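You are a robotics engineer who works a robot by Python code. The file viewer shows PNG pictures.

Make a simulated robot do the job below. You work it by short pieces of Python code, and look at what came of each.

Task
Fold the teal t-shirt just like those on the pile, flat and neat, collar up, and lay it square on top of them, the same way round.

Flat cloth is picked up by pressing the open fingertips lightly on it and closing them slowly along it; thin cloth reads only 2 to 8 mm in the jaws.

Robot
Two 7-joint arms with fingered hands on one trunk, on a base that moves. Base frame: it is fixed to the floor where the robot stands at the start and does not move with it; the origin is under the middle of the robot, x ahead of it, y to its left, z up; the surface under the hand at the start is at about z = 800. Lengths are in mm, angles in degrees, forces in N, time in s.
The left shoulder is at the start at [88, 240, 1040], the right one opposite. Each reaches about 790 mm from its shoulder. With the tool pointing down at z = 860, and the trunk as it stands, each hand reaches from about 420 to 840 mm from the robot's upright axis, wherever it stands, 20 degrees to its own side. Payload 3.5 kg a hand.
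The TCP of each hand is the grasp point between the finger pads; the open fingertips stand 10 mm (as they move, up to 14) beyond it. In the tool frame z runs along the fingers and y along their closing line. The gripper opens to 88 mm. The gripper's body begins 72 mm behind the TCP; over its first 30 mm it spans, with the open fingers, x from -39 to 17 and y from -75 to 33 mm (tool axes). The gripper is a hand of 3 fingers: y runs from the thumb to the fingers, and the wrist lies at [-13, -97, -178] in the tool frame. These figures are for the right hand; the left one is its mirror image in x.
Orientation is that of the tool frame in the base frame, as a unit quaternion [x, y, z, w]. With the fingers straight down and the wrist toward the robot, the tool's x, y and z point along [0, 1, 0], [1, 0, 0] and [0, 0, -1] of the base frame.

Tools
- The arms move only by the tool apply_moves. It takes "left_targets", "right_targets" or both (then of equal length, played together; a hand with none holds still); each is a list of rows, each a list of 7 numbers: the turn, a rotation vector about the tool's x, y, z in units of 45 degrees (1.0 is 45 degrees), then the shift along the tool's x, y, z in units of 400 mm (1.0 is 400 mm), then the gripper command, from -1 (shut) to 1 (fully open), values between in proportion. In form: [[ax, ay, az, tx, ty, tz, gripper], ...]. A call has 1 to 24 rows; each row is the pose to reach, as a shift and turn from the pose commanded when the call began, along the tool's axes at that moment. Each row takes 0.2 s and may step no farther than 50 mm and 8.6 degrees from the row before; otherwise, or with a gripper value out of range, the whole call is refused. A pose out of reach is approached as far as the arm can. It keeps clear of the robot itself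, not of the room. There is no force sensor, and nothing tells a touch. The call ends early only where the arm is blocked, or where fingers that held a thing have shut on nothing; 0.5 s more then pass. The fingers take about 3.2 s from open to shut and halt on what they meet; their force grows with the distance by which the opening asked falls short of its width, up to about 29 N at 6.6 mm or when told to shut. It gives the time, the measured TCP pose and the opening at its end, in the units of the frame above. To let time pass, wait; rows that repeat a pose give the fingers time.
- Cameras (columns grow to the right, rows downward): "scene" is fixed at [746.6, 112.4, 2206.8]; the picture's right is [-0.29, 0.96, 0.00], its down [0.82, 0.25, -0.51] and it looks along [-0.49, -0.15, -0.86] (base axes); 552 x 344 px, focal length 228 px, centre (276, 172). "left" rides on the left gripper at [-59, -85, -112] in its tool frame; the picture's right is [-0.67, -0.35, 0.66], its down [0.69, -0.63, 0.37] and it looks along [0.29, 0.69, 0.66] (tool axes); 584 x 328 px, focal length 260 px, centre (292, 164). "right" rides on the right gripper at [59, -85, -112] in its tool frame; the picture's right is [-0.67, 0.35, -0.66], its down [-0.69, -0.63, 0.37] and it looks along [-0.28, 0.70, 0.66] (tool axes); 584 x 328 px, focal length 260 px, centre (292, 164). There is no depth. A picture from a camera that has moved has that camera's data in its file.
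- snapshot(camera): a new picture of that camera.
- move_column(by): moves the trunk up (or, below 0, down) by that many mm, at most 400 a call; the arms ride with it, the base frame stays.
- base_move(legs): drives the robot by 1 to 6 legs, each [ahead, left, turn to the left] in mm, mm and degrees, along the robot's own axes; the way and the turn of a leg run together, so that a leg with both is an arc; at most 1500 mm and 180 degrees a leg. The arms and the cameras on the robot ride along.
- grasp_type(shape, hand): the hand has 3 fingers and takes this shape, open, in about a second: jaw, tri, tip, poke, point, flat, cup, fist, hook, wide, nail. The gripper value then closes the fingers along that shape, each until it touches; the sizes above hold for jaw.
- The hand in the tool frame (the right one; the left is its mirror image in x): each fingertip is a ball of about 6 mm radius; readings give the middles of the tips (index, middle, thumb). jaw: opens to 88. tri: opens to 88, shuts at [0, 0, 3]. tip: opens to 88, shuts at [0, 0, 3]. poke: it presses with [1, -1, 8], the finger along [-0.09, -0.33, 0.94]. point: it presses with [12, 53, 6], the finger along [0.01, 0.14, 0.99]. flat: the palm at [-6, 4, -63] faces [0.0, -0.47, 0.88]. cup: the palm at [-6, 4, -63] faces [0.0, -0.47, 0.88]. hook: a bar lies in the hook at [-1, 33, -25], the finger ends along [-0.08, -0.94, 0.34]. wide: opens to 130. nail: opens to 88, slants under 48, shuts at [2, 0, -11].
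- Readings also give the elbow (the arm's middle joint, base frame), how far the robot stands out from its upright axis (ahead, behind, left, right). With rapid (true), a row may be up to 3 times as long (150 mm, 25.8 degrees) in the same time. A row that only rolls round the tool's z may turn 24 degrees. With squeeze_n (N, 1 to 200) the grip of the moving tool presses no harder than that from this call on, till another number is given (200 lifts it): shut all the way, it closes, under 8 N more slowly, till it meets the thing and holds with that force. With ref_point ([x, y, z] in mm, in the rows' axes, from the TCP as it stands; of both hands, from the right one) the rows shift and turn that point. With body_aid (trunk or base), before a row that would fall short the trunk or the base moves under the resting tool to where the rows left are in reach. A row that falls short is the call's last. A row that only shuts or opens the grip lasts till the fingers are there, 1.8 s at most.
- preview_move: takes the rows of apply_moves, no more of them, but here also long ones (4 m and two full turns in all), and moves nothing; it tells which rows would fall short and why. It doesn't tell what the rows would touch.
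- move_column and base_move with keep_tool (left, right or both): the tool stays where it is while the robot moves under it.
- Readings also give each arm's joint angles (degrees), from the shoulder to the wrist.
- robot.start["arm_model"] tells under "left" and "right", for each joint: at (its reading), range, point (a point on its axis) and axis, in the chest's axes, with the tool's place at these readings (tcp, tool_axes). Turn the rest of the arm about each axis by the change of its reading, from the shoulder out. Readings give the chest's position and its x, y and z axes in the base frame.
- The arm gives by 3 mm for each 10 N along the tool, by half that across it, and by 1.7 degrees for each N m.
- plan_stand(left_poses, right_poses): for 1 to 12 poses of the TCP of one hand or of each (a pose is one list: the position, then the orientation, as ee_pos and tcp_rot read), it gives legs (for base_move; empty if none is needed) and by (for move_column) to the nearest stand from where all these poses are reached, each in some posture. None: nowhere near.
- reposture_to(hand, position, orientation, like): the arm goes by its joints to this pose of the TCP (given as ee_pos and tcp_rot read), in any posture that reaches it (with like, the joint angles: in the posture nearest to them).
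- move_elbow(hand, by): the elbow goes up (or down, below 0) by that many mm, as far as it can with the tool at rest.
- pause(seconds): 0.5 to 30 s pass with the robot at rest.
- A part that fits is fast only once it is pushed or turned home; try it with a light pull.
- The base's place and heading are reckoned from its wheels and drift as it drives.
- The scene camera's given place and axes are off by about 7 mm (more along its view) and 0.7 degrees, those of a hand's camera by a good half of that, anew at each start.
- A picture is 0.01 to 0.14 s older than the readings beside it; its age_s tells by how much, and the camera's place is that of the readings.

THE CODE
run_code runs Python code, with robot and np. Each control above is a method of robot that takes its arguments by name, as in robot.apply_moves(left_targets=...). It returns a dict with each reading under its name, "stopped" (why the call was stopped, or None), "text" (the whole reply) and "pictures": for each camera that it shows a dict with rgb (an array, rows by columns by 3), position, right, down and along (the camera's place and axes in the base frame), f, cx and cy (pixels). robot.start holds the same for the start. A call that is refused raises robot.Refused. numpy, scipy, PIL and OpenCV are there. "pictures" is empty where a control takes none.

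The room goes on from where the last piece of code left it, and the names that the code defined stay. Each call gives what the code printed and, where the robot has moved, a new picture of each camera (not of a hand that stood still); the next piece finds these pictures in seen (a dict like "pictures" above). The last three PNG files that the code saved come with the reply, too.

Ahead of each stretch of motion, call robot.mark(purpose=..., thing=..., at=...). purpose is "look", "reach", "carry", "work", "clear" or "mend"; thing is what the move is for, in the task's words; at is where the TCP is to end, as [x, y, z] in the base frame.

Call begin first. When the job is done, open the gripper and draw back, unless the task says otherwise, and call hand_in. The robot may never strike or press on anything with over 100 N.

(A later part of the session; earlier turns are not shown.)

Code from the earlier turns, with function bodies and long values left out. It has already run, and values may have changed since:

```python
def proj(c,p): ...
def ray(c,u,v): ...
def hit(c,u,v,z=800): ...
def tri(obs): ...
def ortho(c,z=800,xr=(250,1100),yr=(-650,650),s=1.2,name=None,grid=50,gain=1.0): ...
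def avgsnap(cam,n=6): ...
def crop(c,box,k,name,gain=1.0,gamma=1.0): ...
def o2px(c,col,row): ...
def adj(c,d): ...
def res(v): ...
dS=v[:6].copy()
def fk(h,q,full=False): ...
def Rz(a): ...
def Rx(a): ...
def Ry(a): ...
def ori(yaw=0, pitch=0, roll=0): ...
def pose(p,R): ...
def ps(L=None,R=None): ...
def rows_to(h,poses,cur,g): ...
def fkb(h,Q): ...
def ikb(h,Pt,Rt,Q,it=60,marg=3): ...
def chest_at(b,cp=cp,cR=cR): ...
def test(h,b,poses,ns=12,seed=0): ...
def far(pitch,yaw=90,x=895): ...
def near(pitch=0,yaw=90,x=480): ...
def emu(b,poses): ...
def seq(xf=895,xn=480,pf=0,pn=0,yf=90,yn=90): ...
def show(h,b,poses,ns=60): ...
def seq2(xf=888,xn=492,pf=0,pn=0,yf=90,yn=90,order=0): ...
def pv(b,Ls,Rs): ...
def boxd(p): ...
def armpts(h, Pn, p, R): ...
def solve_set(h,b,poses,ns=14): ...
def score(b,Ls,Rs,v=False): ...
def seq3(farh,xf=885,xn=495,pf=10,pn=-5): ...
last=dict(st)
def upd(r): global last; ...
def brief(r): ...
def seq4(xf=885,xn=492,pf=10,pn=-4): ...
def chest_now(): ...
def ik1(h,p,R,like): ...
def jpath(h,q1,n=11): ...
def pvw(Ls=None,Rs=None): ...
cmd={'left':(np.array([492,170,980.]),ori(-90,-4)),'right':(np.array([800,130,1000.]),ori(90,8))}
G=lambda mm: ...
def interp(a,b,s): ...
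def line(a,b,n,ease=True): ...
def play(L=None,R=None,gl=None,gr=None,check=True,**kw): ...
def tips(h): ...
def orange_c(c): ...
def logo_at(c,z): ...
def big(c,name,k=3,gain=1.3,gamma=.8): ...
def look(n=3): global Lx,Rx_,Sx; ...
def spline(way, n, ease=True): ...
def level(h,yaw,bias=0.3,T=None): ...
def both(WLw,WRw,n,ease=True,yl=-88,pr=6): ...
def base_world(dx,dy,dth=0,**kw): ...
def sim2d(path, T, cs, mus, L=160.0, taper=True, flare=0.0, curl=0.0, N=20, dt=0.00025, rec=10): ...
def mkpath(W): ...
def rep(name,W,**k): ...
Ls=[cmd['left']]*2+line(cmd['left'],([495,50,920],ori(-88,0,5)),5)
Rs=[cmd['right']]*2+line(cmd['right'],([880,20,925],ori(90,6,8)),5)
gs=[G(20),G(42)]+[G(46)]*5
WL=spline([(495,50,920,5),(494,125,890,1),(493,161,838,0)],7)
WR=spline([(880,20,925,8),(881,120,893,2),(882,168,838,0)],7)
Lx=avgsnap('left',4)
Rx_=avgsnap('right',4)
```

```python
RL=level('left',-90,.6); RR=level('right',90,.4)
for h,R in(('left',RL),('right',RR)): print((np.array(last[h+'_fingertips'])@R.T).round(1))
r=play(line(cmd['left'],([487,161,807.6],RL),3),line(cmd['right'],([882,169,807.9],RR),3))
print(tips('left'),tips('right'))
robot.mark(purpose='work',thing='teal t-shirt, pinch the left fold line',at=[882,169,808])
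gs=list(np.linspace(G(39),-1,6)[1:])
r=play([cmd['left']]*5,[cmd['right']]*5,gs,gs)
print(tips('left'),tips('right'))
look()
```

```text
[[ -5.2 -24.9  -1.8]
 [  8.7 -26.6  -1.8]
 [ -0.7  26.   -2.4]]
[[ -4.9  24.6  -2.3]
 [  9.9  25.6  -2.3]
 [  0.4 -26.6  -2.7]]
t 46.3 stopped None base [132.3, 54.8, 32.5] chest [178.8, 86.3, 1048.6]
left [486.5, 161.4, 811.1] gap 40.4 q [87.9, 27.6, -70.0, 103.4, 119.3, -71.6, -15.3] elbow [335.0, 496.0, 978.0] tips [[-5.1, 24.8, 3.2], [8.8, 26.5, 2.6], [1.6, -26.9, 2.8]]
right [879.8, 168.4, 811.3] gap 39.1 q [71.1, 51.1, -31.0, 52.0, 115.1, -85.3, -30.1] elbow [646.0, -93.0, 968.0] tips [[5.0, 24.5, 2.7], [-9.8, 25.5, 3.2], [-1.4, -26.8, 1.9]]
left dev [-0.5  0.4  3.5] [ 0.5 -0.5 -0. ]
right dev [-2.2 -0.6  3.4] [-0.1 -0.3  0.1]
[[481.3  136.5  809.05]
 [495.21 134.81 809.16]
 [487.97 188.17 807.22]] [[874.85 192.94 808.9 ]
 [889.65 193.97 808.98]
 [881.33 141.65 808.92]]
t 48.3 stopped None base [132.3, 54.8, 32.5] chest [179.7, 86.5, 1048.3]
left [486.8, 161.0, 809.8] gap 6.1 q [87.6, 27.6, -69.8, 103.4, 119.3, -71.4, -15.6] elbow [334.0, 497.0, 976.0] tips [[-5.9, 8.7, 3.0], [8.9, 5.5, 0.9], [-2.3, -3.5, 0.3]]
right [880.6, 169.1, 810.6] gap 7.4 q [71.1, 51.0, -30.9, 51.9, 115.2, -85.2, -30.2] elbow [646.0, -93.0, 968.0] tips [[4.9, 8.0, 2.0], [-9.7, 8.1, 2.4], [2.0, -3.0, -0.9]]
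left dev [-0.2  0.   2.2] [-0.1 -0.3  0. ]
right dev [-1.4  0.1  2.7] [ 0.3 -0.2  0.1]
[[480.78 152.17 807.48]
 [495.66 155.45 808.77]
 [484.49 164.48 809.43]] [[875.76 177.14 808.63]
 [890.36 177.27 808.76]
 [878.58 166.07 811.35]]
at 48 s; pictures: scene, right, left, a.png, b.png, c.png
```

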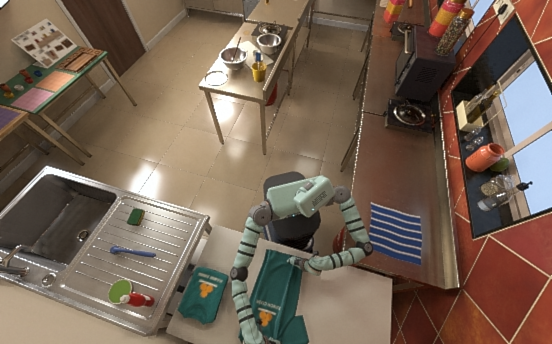

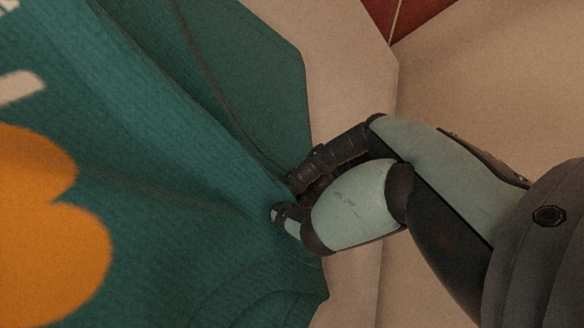

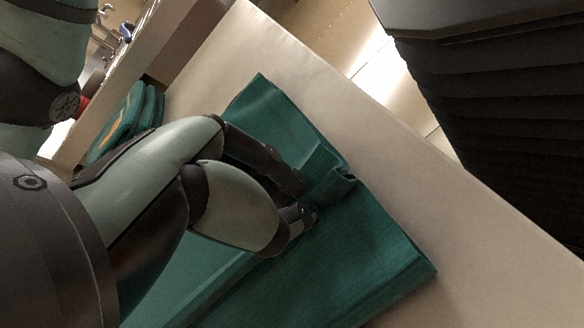

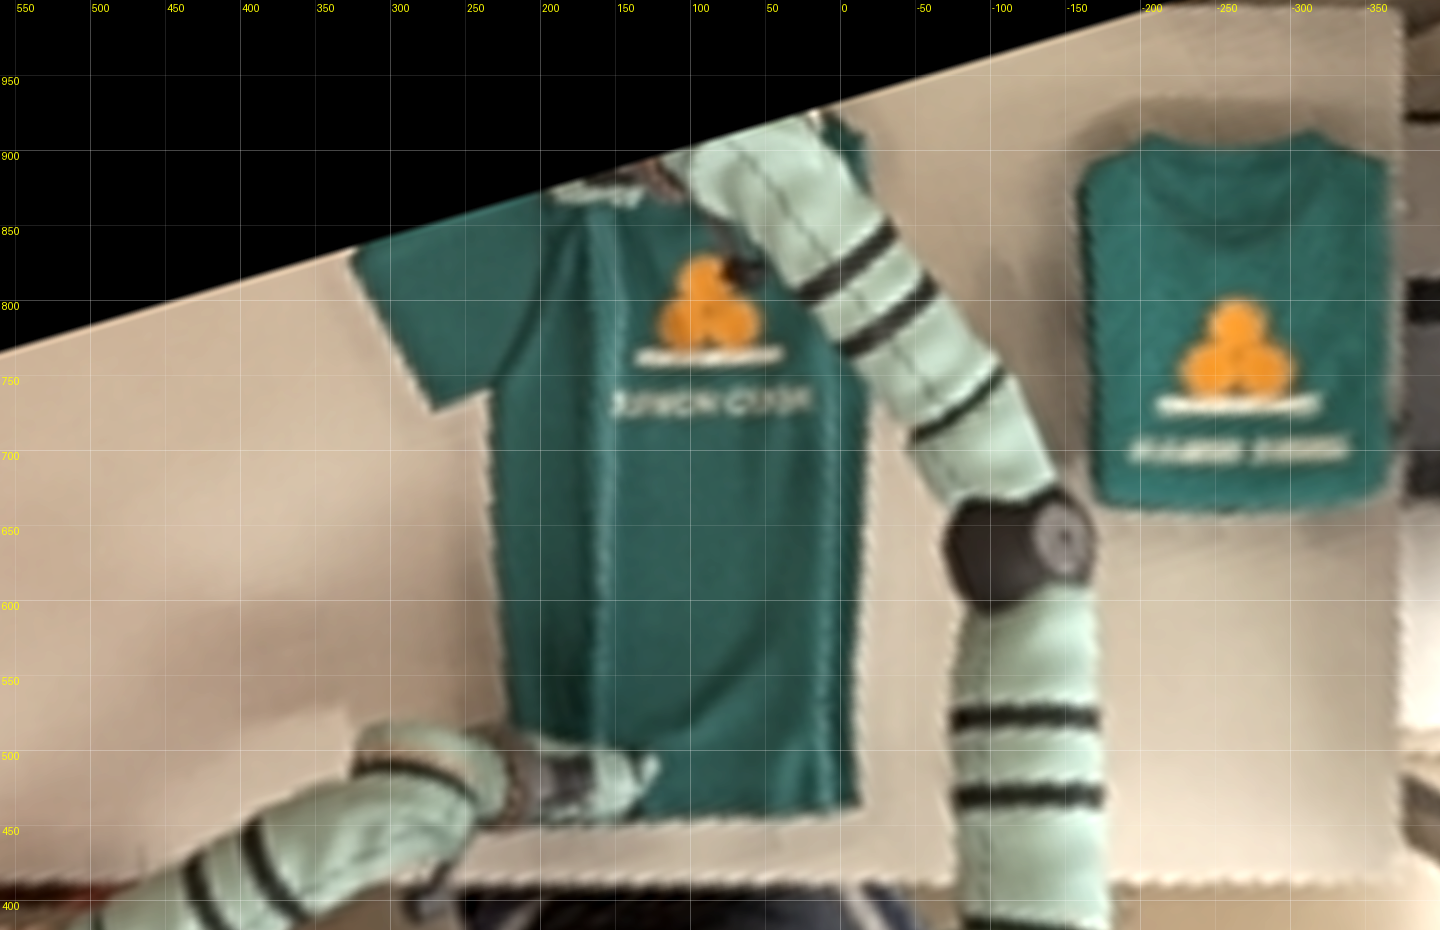

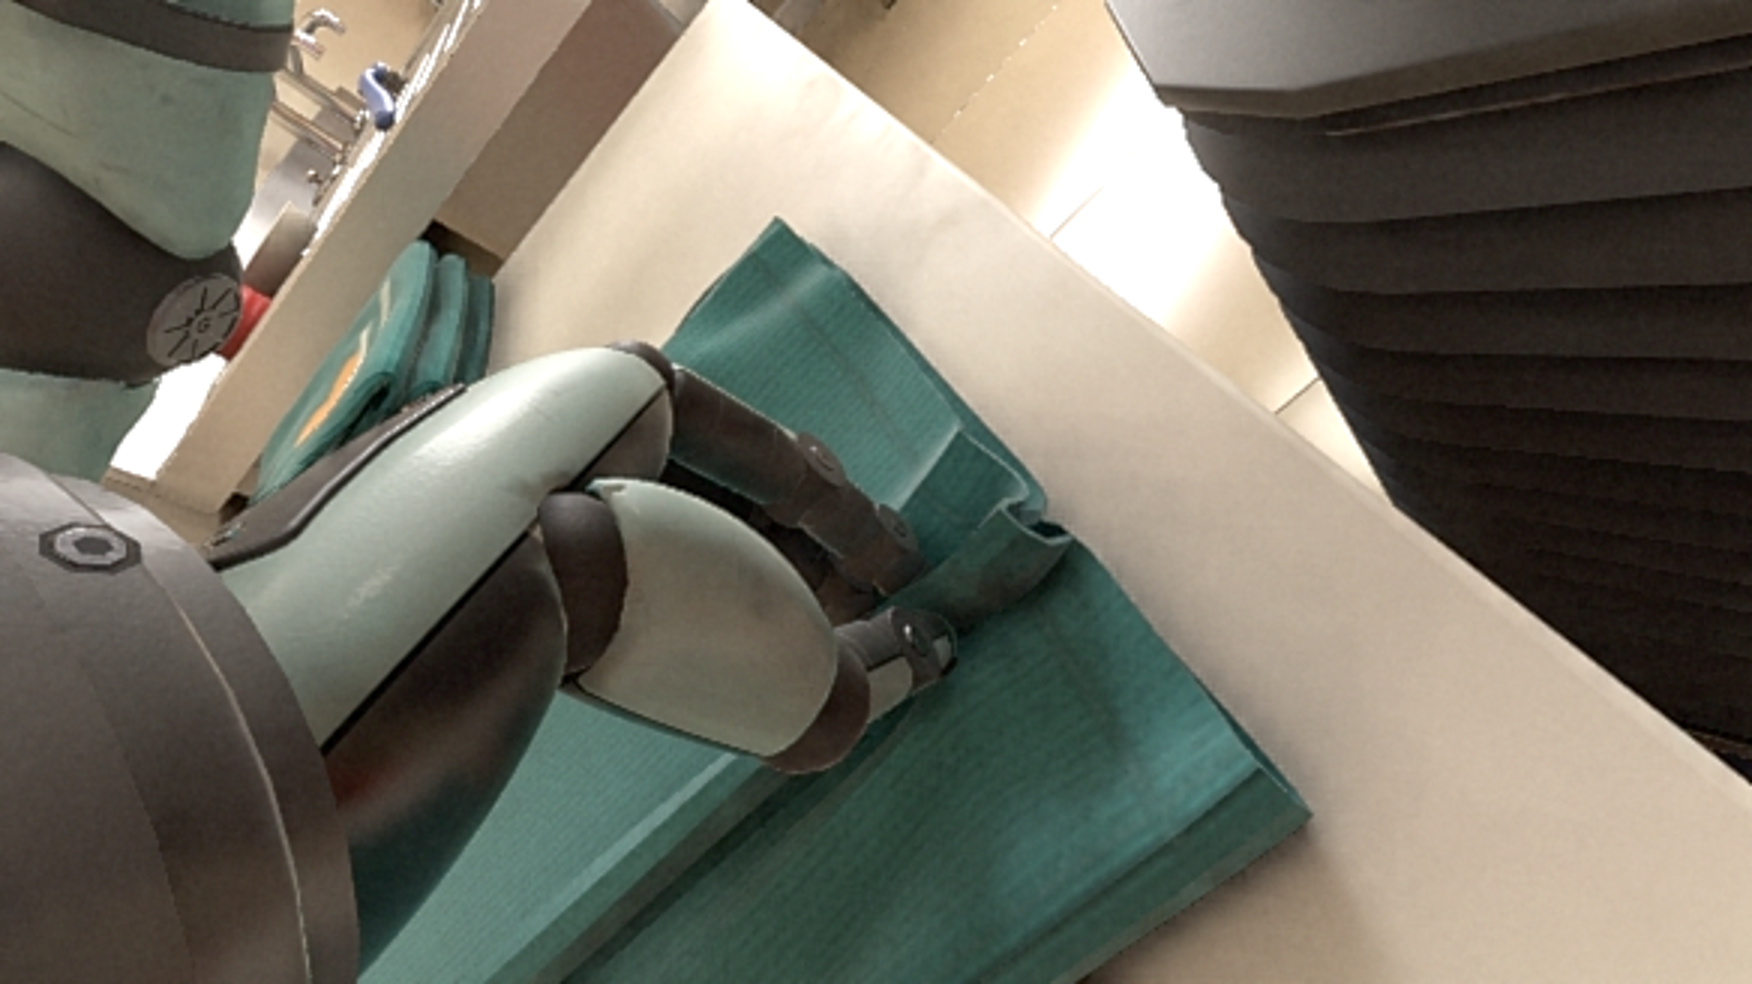

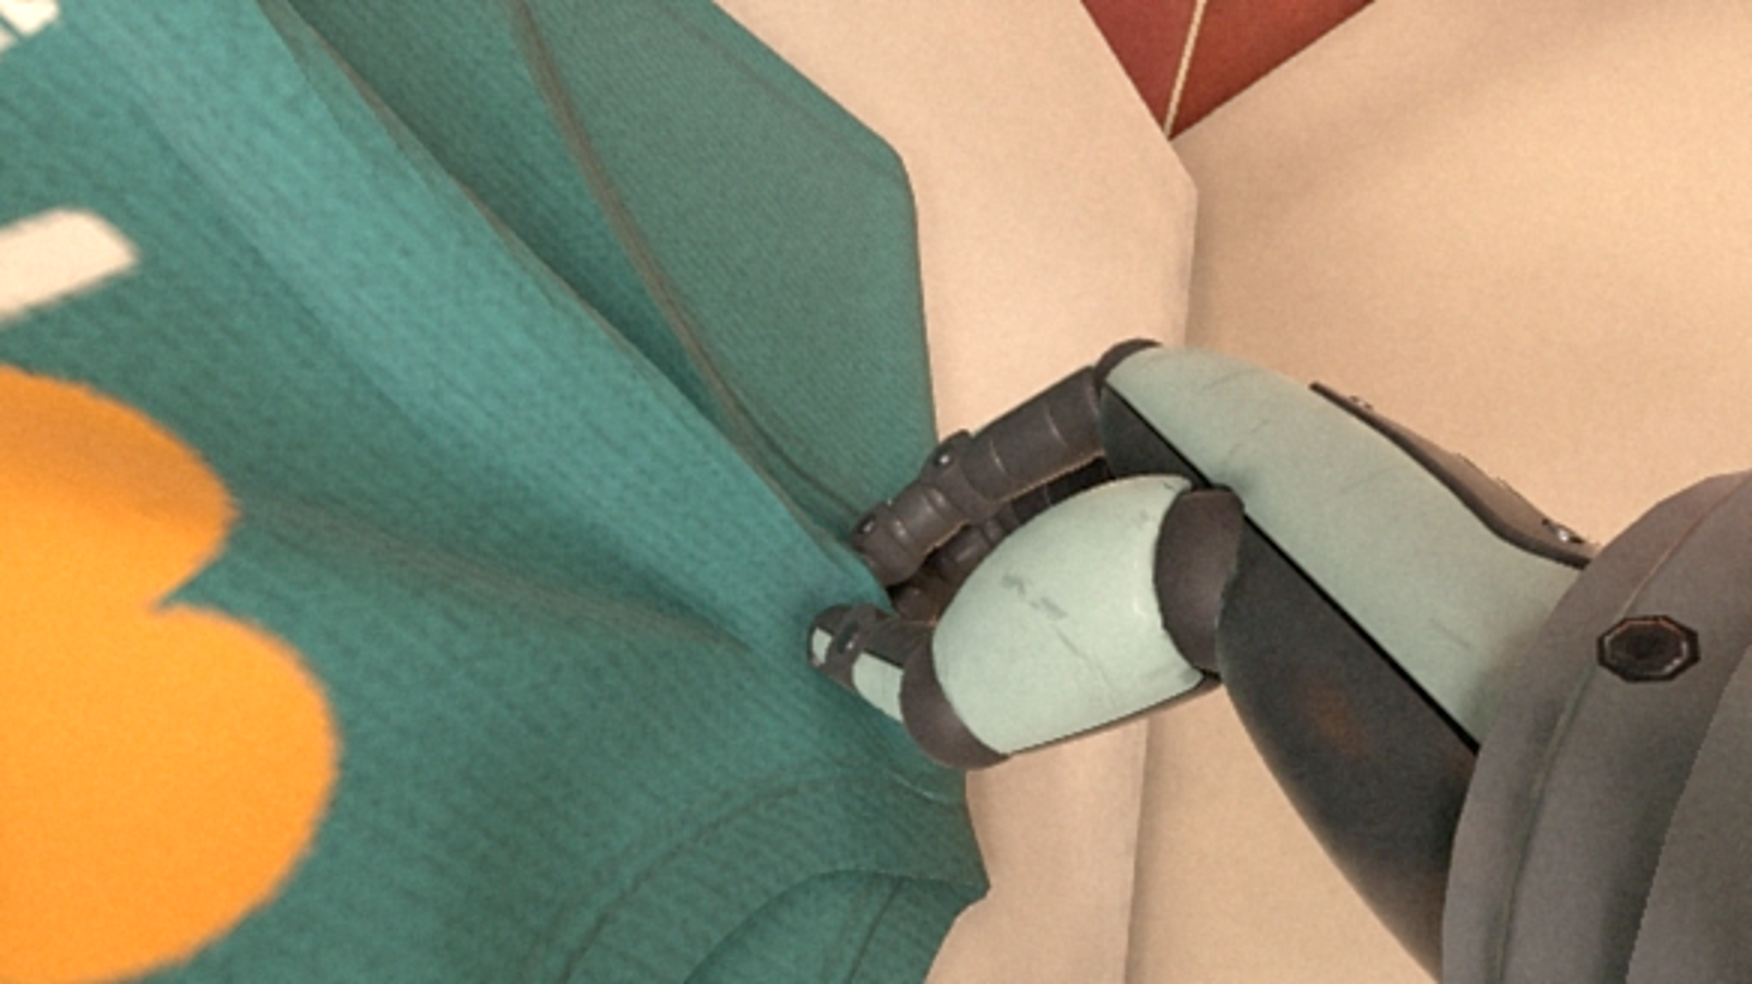

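```python
robot.mark(purpose='work',thing='teal t-shirt, fold the left side under',at=[880,-15,985])
n=13
WL=spline([(487,161,807.6,-2.4),(488,148,840,-2),(490,85,915,0),(490,-12,998,0)],n)
WR=spline([(882,169,807.9,0),(881,156,840,0),(880,92,910,0),(880,-15,985,0)],n)
Ls=[([x,y,z],ori(-90,0,ro)) for x,y,z,ro in WL]; Rs=[([x,y,z],ori(90,3,ro)) for x,y,z,ro in WR]
r=play(Ls,Rs)
look()
```

```text
t 51.4 stopped None base [132.3, 54.8, 32.5] chest [181.5, 85.3, 1047.6]
left [489.4, -12.2, 996.2] gap 3.0 q [121.5, 5.9, -61.3, 86.0, 131.1, -75.5, 5.3] elbow [399.0, 349.0, 1124.0] tips [[-4.1, 8.1, 4.3], [6.3, 4.1, 2.7], [-0.7, -2.9, 0.5]]
right [878.3, -16.8, 984.7] gap 2.2 q [72.5, 79.7, -26.1, 60.1, 143.7, -111.4, -20.8] elbow [627.0, -211.0, 1061.0] tips [[6.2, 7.5, 4.2], [-6.0, 3.7, 1.9], [3.6, -3.9, 0.8]]
left dev [-0.6 -0.2 -1.8] [ 0.2  0.1 -0. ]
right dev [-1.7 -1.8 -0.3] [0.2 0.1 0.1]
at 52 s; pictures: scene, right, left, a.png, b.png, c.png
```

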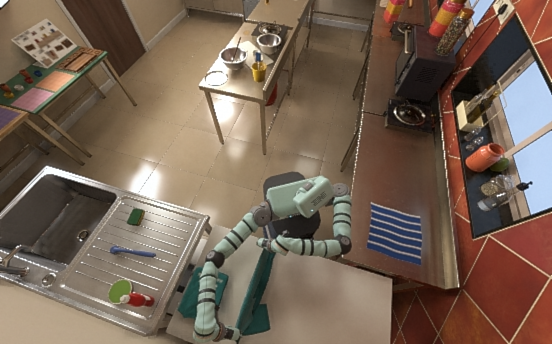

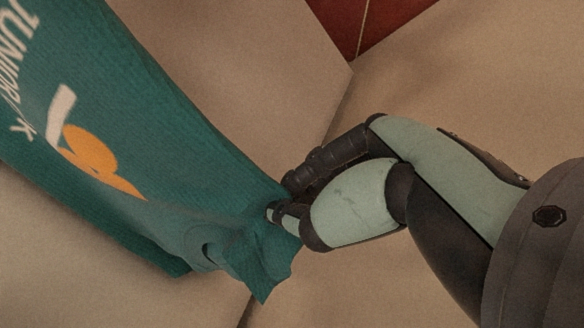

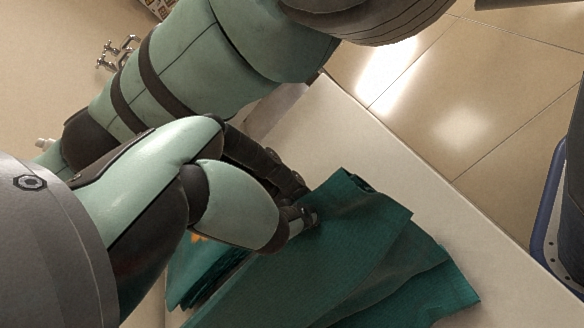

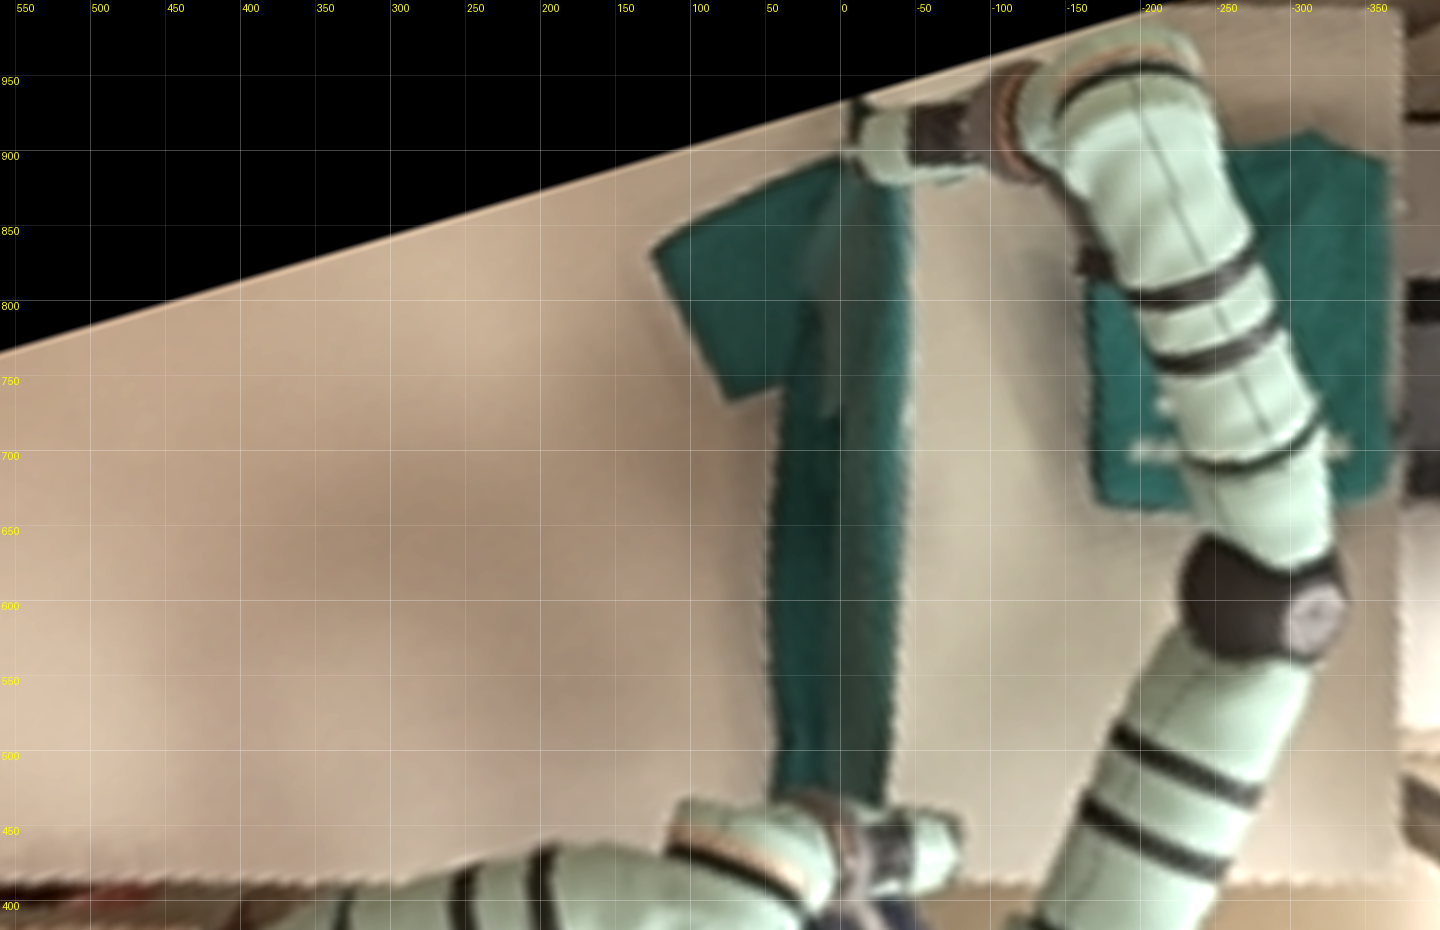

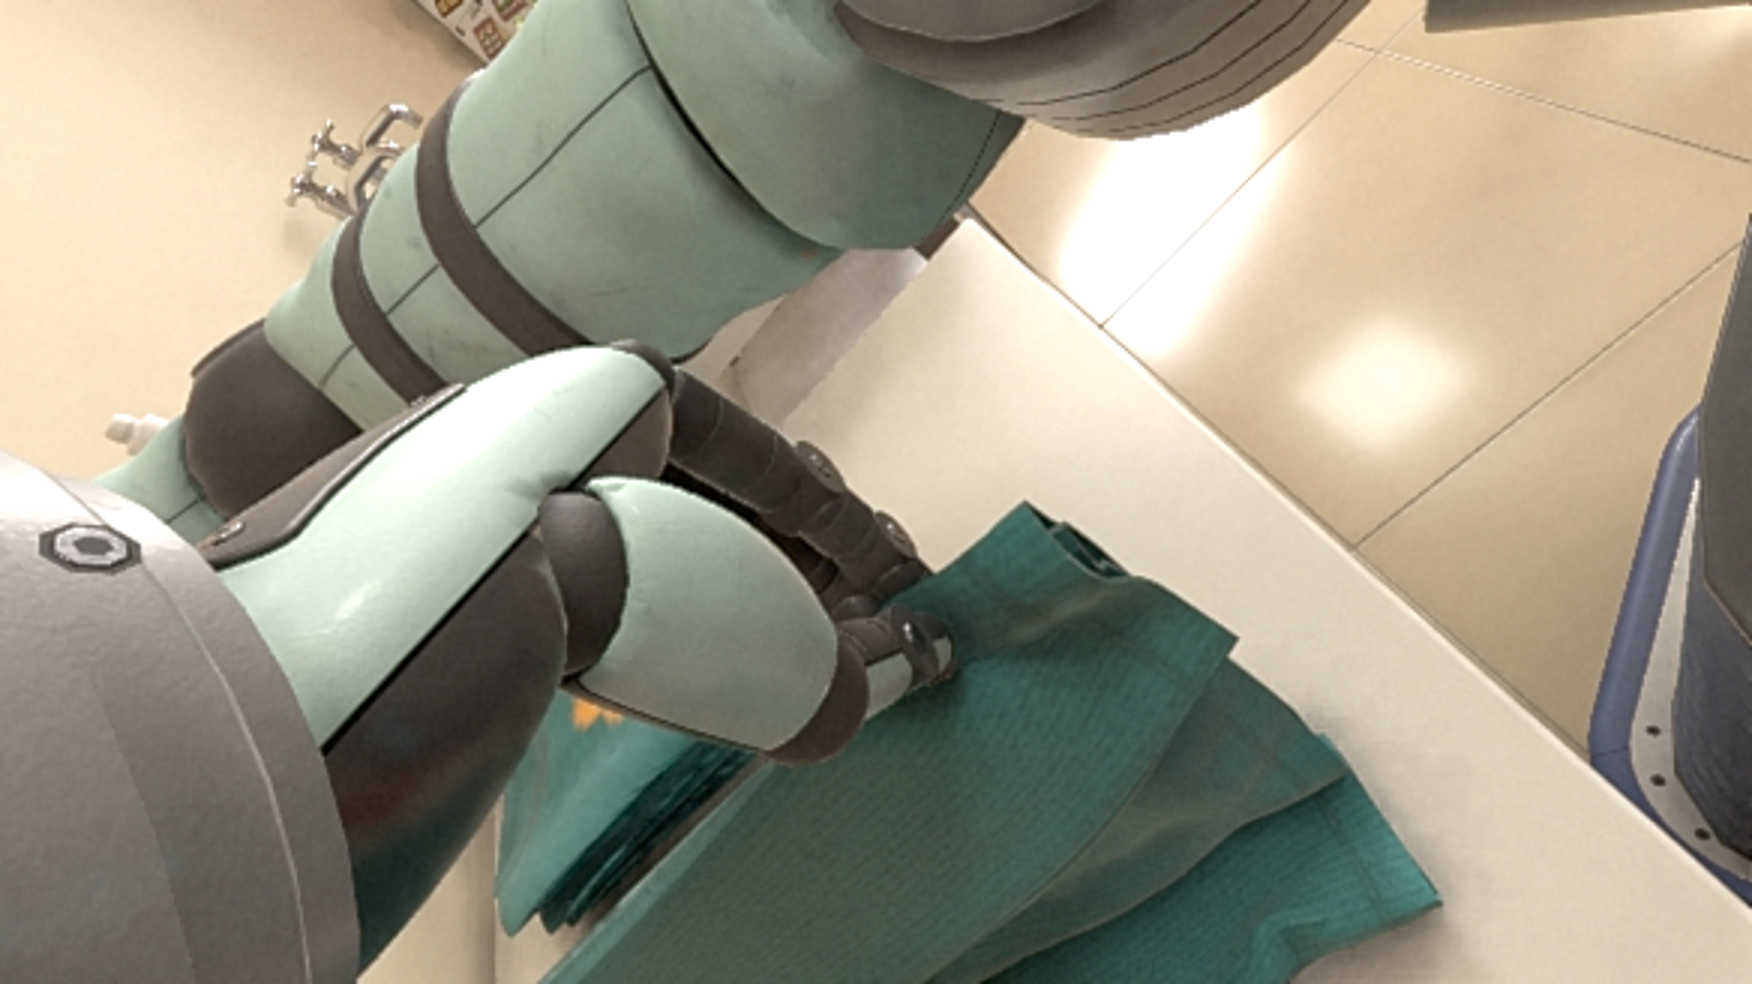

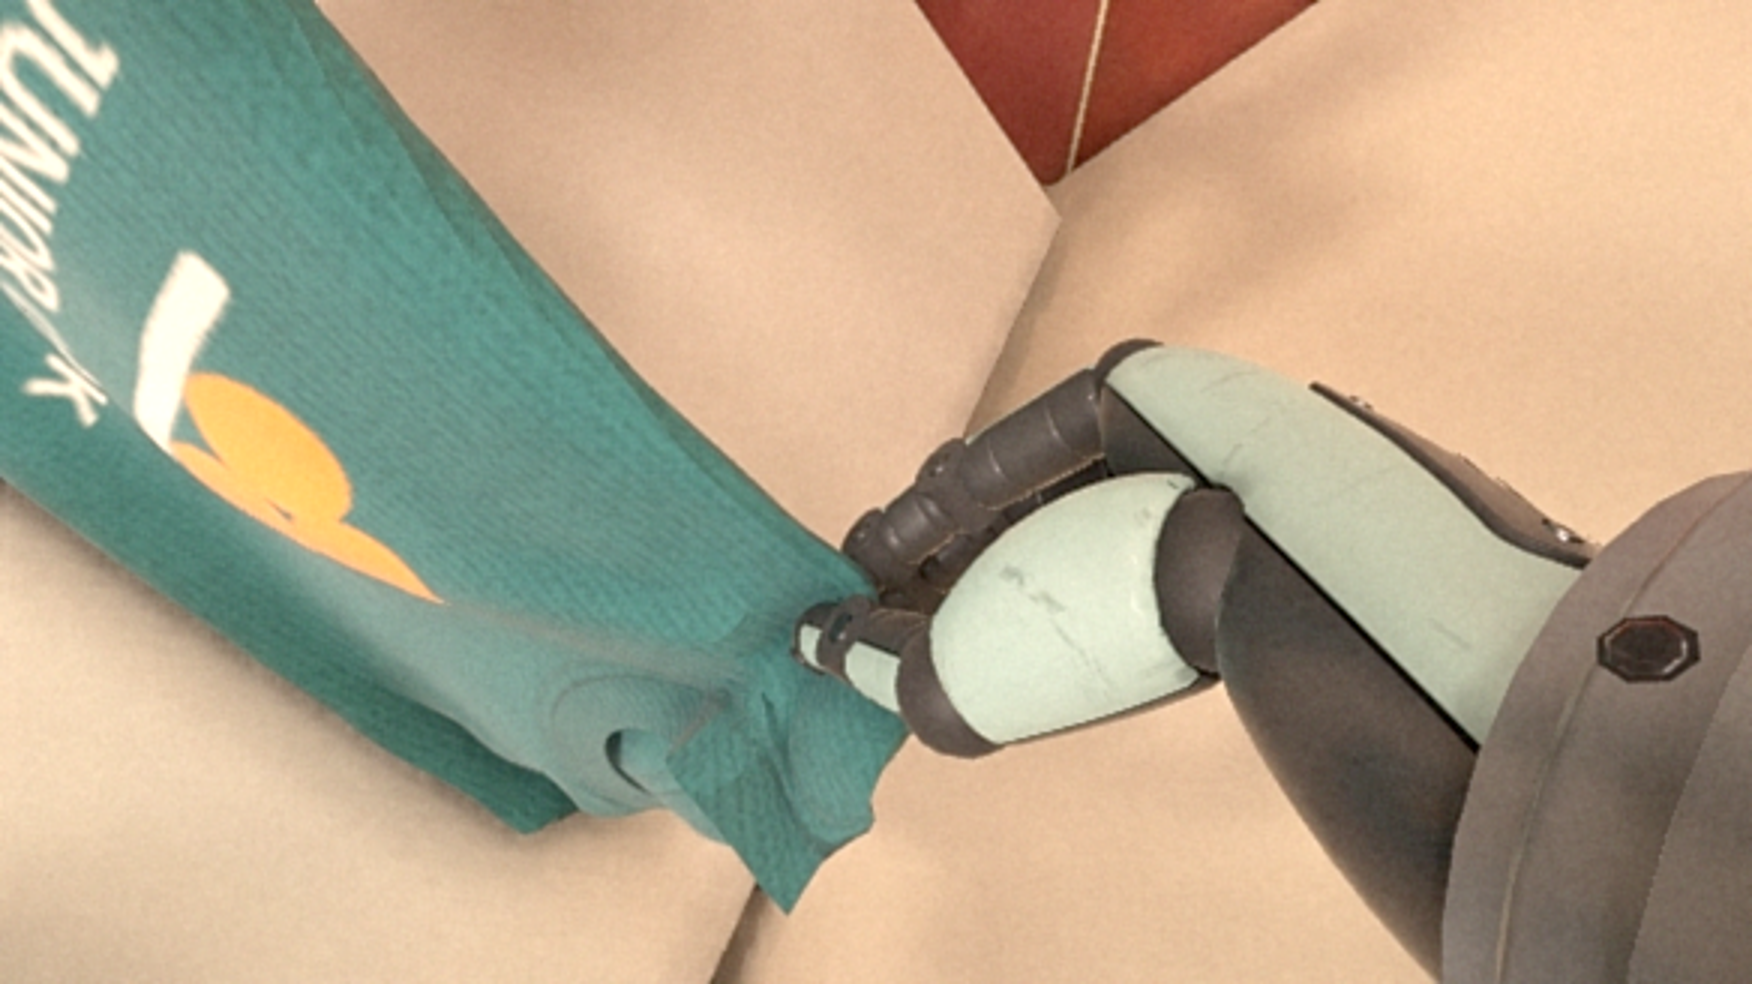

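```python
for nm,(u,v_) in {'flapcorner':(1440,905),'foot':(1345,765),'foot2':(1328,735),'mid':(1300,720),'leftcorner':(1237,637),'footline':(1240,825),'footline2':(1000,975)}.items():
    print(nm,[hit(Lx,u/3,v_/3,z).round() for z in (803,815,840,900,940)])
for nm,(u,v_) in {'a':(525,832),'b':(250,655),'c':(5,485)}.items():
    print(nm,[hit(Rx_,u/3,v_/3,z).round() for z in (803,810,820)])
Lx=avgsnap('left',8); crop(Lx,(300,150,500,328),7,'b.png',1.8,.7)
Sx=adj(avgsnap('scene',10),dS); ortho(Sx,z=803,xr=(420,950),yr=(-100,180),s=2.5,name='a.png',gain=2.2)
```

```text
flapcorner [array([468.,  47., 803.]), array([467.,  48., 815.]), array([464.,  50., 840.]), array([457.,  55., 900.]), array([452.,  58., 940.])]
foot [array([462.,   4., 803.]), array([461.,   7., 815.]), array([459.,  12., 840.]), array([453.,  25., 900.]), array([449.,  34., 940.])]
foot2 [array([460.,  -6., 803.]), array([459.,  -3., 815.]), array([457.,   3., 840.]), array([451.,  19., 900.]), array([447.,  29., 940.])]
mid [array([464., -15., 803.]), array([462., -12., 815.]), array([460.,  -5., 840.]), array([454.,  12., 900.]), array([449.,  24., 940.])]
leftcorner [array([461., -51., 803.]), array([460., -46., 815.]), array([457., -36., 840.]), array([452., -12., 900.]), array([448.,   4., 940.])]
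footline [array([503.,   1., 803.]), array([500.,   3., 815.]), array([494.,   9., 840.]), array([480.,  23., 900.]), array([471.,  32., 940.])]
footline2 [array([617.,  -5., 803.]), array([610.,  -2., 815.]), array([594.,   5., 840.]), array([558.,  20., 900.]), array([534.,  30., 940.])]
a [array([903., -32., 803.]), array([901., -34., 810.]), array([898., -36., 820.])]
b [array([803., -37., 803.]), array([803., -38., 810.]), array([804., -41., 820.])]
c [array([731., -38., 803.]), array([733., -39., 810.]), array([736., -42., 820.])]
at 53 s; pictures: b.png, a.png
```

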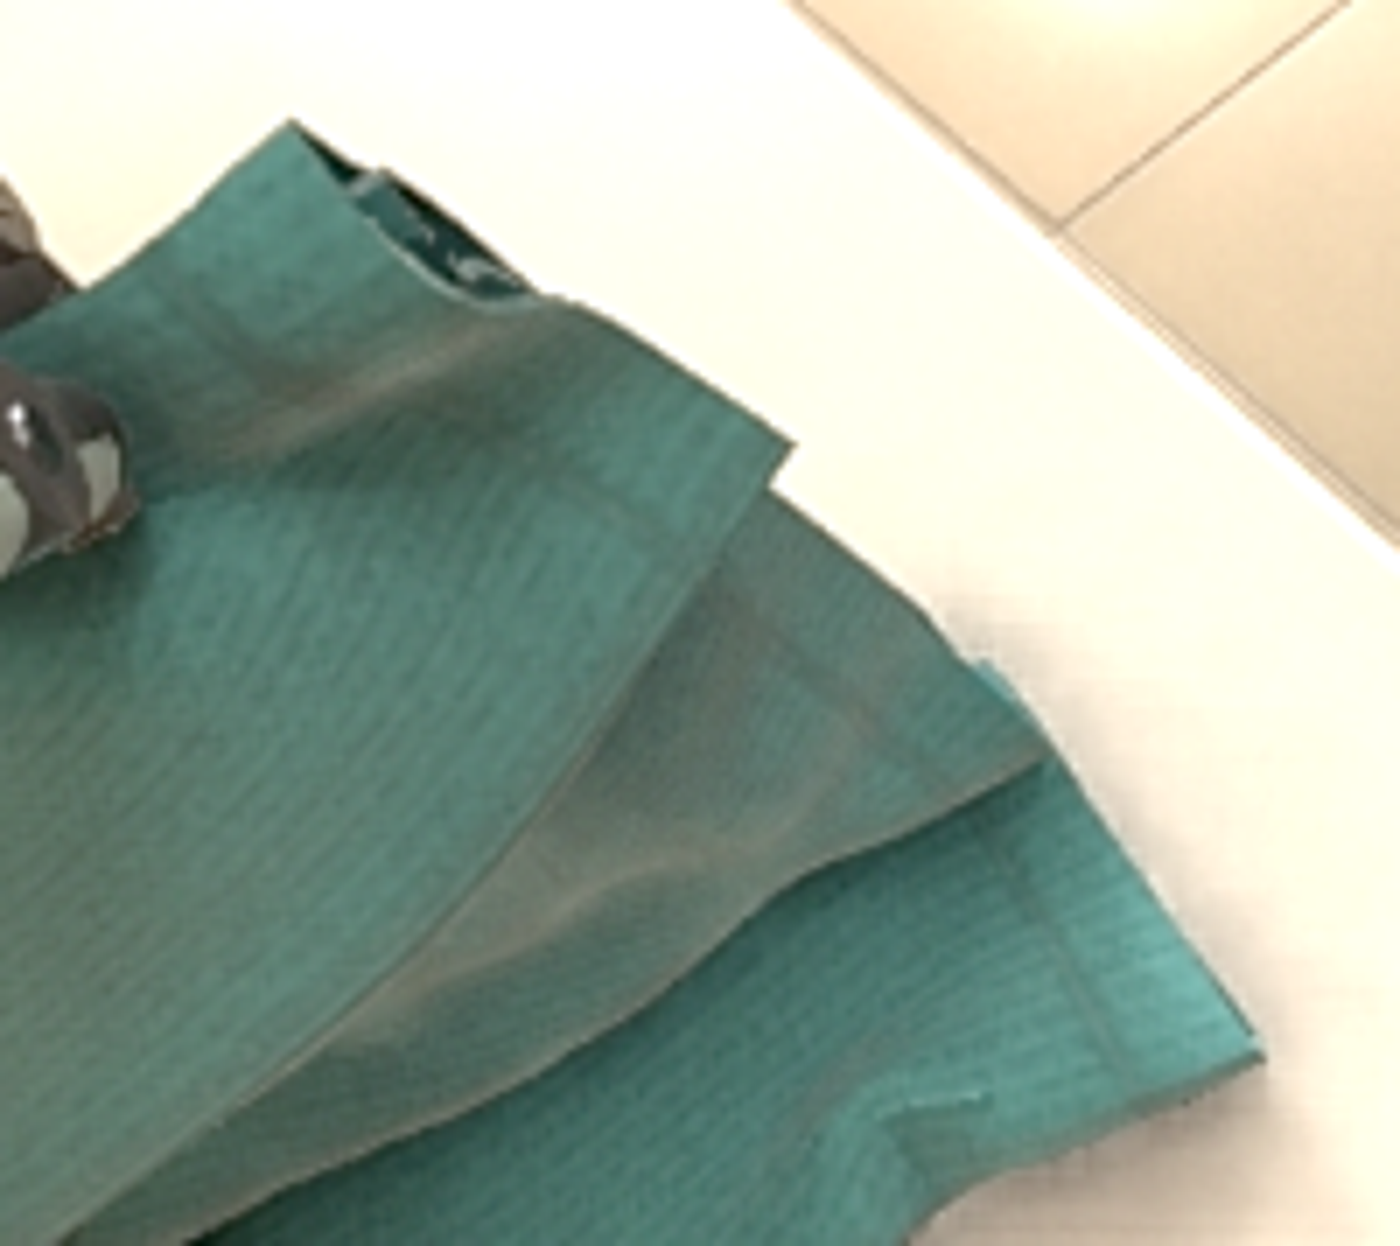

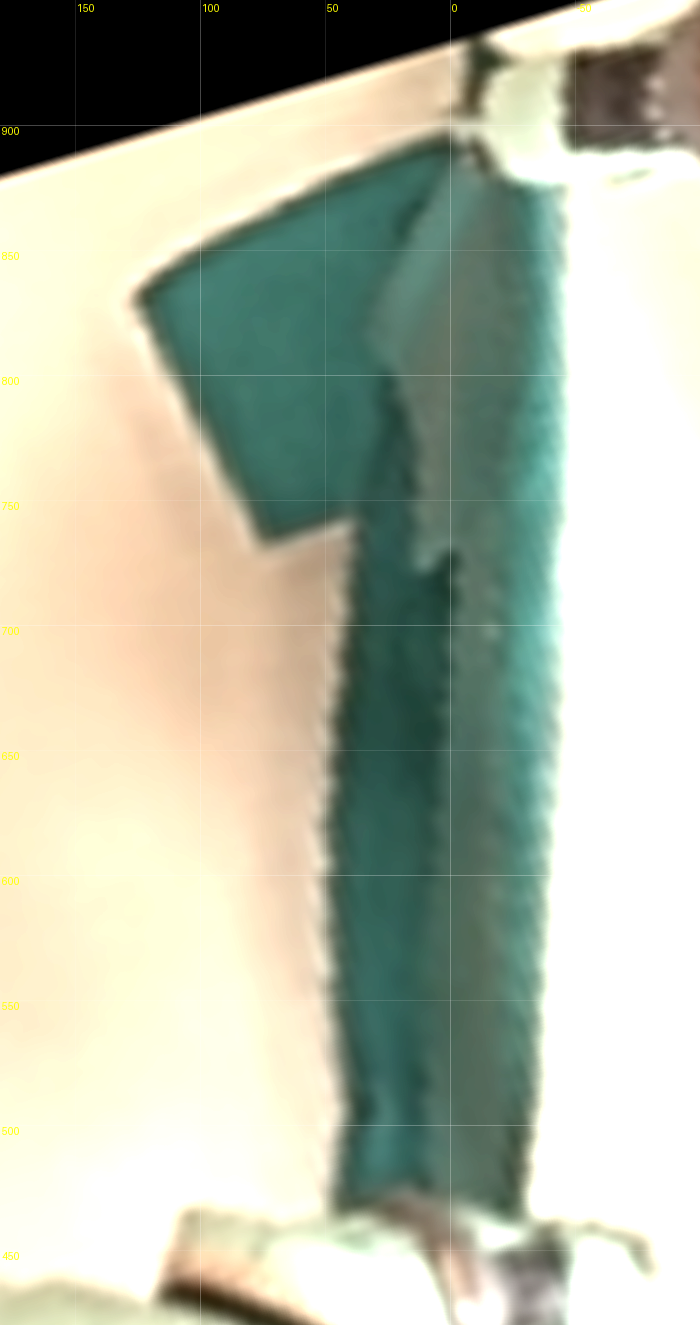

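```python
cs,mus=np.meshgrid([12,18,25],[.25,.45,.7]); cs=cs.ravel(); mus=mus.ravel()
paths={
'plain':[(0,-15,180,0),(.2,30,160,12),(.4,75,95,22),(.6,115,48,27),(.8,145,24,27)],
'windup':[(0,-15,180,0),(.4,-42,170,15),(.8,-42,165,22),(1.0,12,148,27),(1.2,65,88,27),(1.4,112,44,27),(1.6,145,24,27)],
'windup2':[(0,-15,180,0),(.4,-42,168,15),(.6,5,150,25),(.8,55,90,27),(1.0,105,46,27),(1.2,145,24,27)],
'slow':[(0,-15,180,0),(.4,-42,160,15),(.8,-5,135,25),(1.4,70,62,27),(1.8,120,36,27),(2.0,145,24,27)],
}
for k,W in paths.items():
    rep(k+' sleeve',W,flare=45,curl=.4,L=164)
    rep(k+' flap',W,flare=45,L=66,N=8,taper=False)
```

```text
plain sleeve tip-hand [-136. -145. -149. -141. -147. -150. -144. -148. -150.] minu [-149. -150.]
plain flap tip-hand [-50. -50. -51. -49. -49. -49. -50. -50. -49.] minu [-51. -49.]
windup sleeve tip-hand [-151. -150. -150. -152. -151. -150. -153. -151. -150.] minu [-150. -150.]
windup flap tip-hand [-51. -51. -51. -52. -51. -51. -52. -52. -51.] minu [-51. -51.]
windup2 sleeve tip-hand [-151. -150. -150. -152. -151. -150. -153. -151. -150.] minu [-150. -150.]
windup2 flap tip-hand [-51. -51. -51. -51. -51. -51. -52. -52. -51.] minu [-51. -51.]
slow sleeve tip-hand [-151.  -34.    0. -152. -151. -150. -153. -151. -150.] minu [ -68. -150.]
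slow flap tip-hand [-51. -51. -51. -52. -51. -51. -53. -52. -51.] minu [-51. -51.]
at 53 s; pictures: none, as the robot has not moved
```

```python
Ls=[([x,y,z],ori(-90,0,ro)) for x,y,z,ro in [(490,-14,990,-5),(491,-14,980,-11),(492,20,950,-18),(492,62,890,-20),(492,108,848,-18),(490,149,827,-14),(490,149,827,-14)]]
Rs=[([x,y,z],ori(90,5,ro)) for x,y,z,ro in [(879,-27,979,-7),(879,-37,970,-15),(879,5,953,-23),(879,55,895,-26),(879,105,852,-26),(880,145,830,-25),(880,145,830,-25)]]
print([round(float(np.linalg.norm(np.array(a[0])-b[0]))) for a,b in zip(Ls,Rs)])
robot.mark(purpose='work',thing='teal t-shirt, fold the left side under',at=[880,145,830])
r=play(Ls,Rs,rapid=True)
look(4)
```

```text
[389, 389, 387, 387, 387, 390, 390]
t 55.0 stopped None base [132.2, 54.7, 32.5] chest [180.9, 86.2, 1048.9]
left [489.6, 149.4, 826.2] gap 2.9 q [80.6, 28.5, -63.7, 104.8, 120.6, -67.3, -23.6] elbow [315.0, 504.0, 946.0] tips [[-4.1, 8.1, 4.3], [6.3, 4.1, 2.7], [-0.7, -2.9, 0.5]]
right [879.0, 144.0, 829.7] gap 2.2 q [82.8, 48.8, -43.5, 49.2, 107.4, -104.2, -13.9] elbow [653.0, -54.0, 1008.0] tips [[6.2, 7.5, 4.2], [-6.0, 2.6, 1.0], [3.6, -3.9, 0.8]]
left dev [-0.4  0.4 -0.8] [ 0.2 -0.  -0.3]
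right dev [-1.  -1.  -0.3] [ 0.  -0.1 -0. ]
at 55 s; pictures: scene, right, left, a.png, b.png, c.png
```

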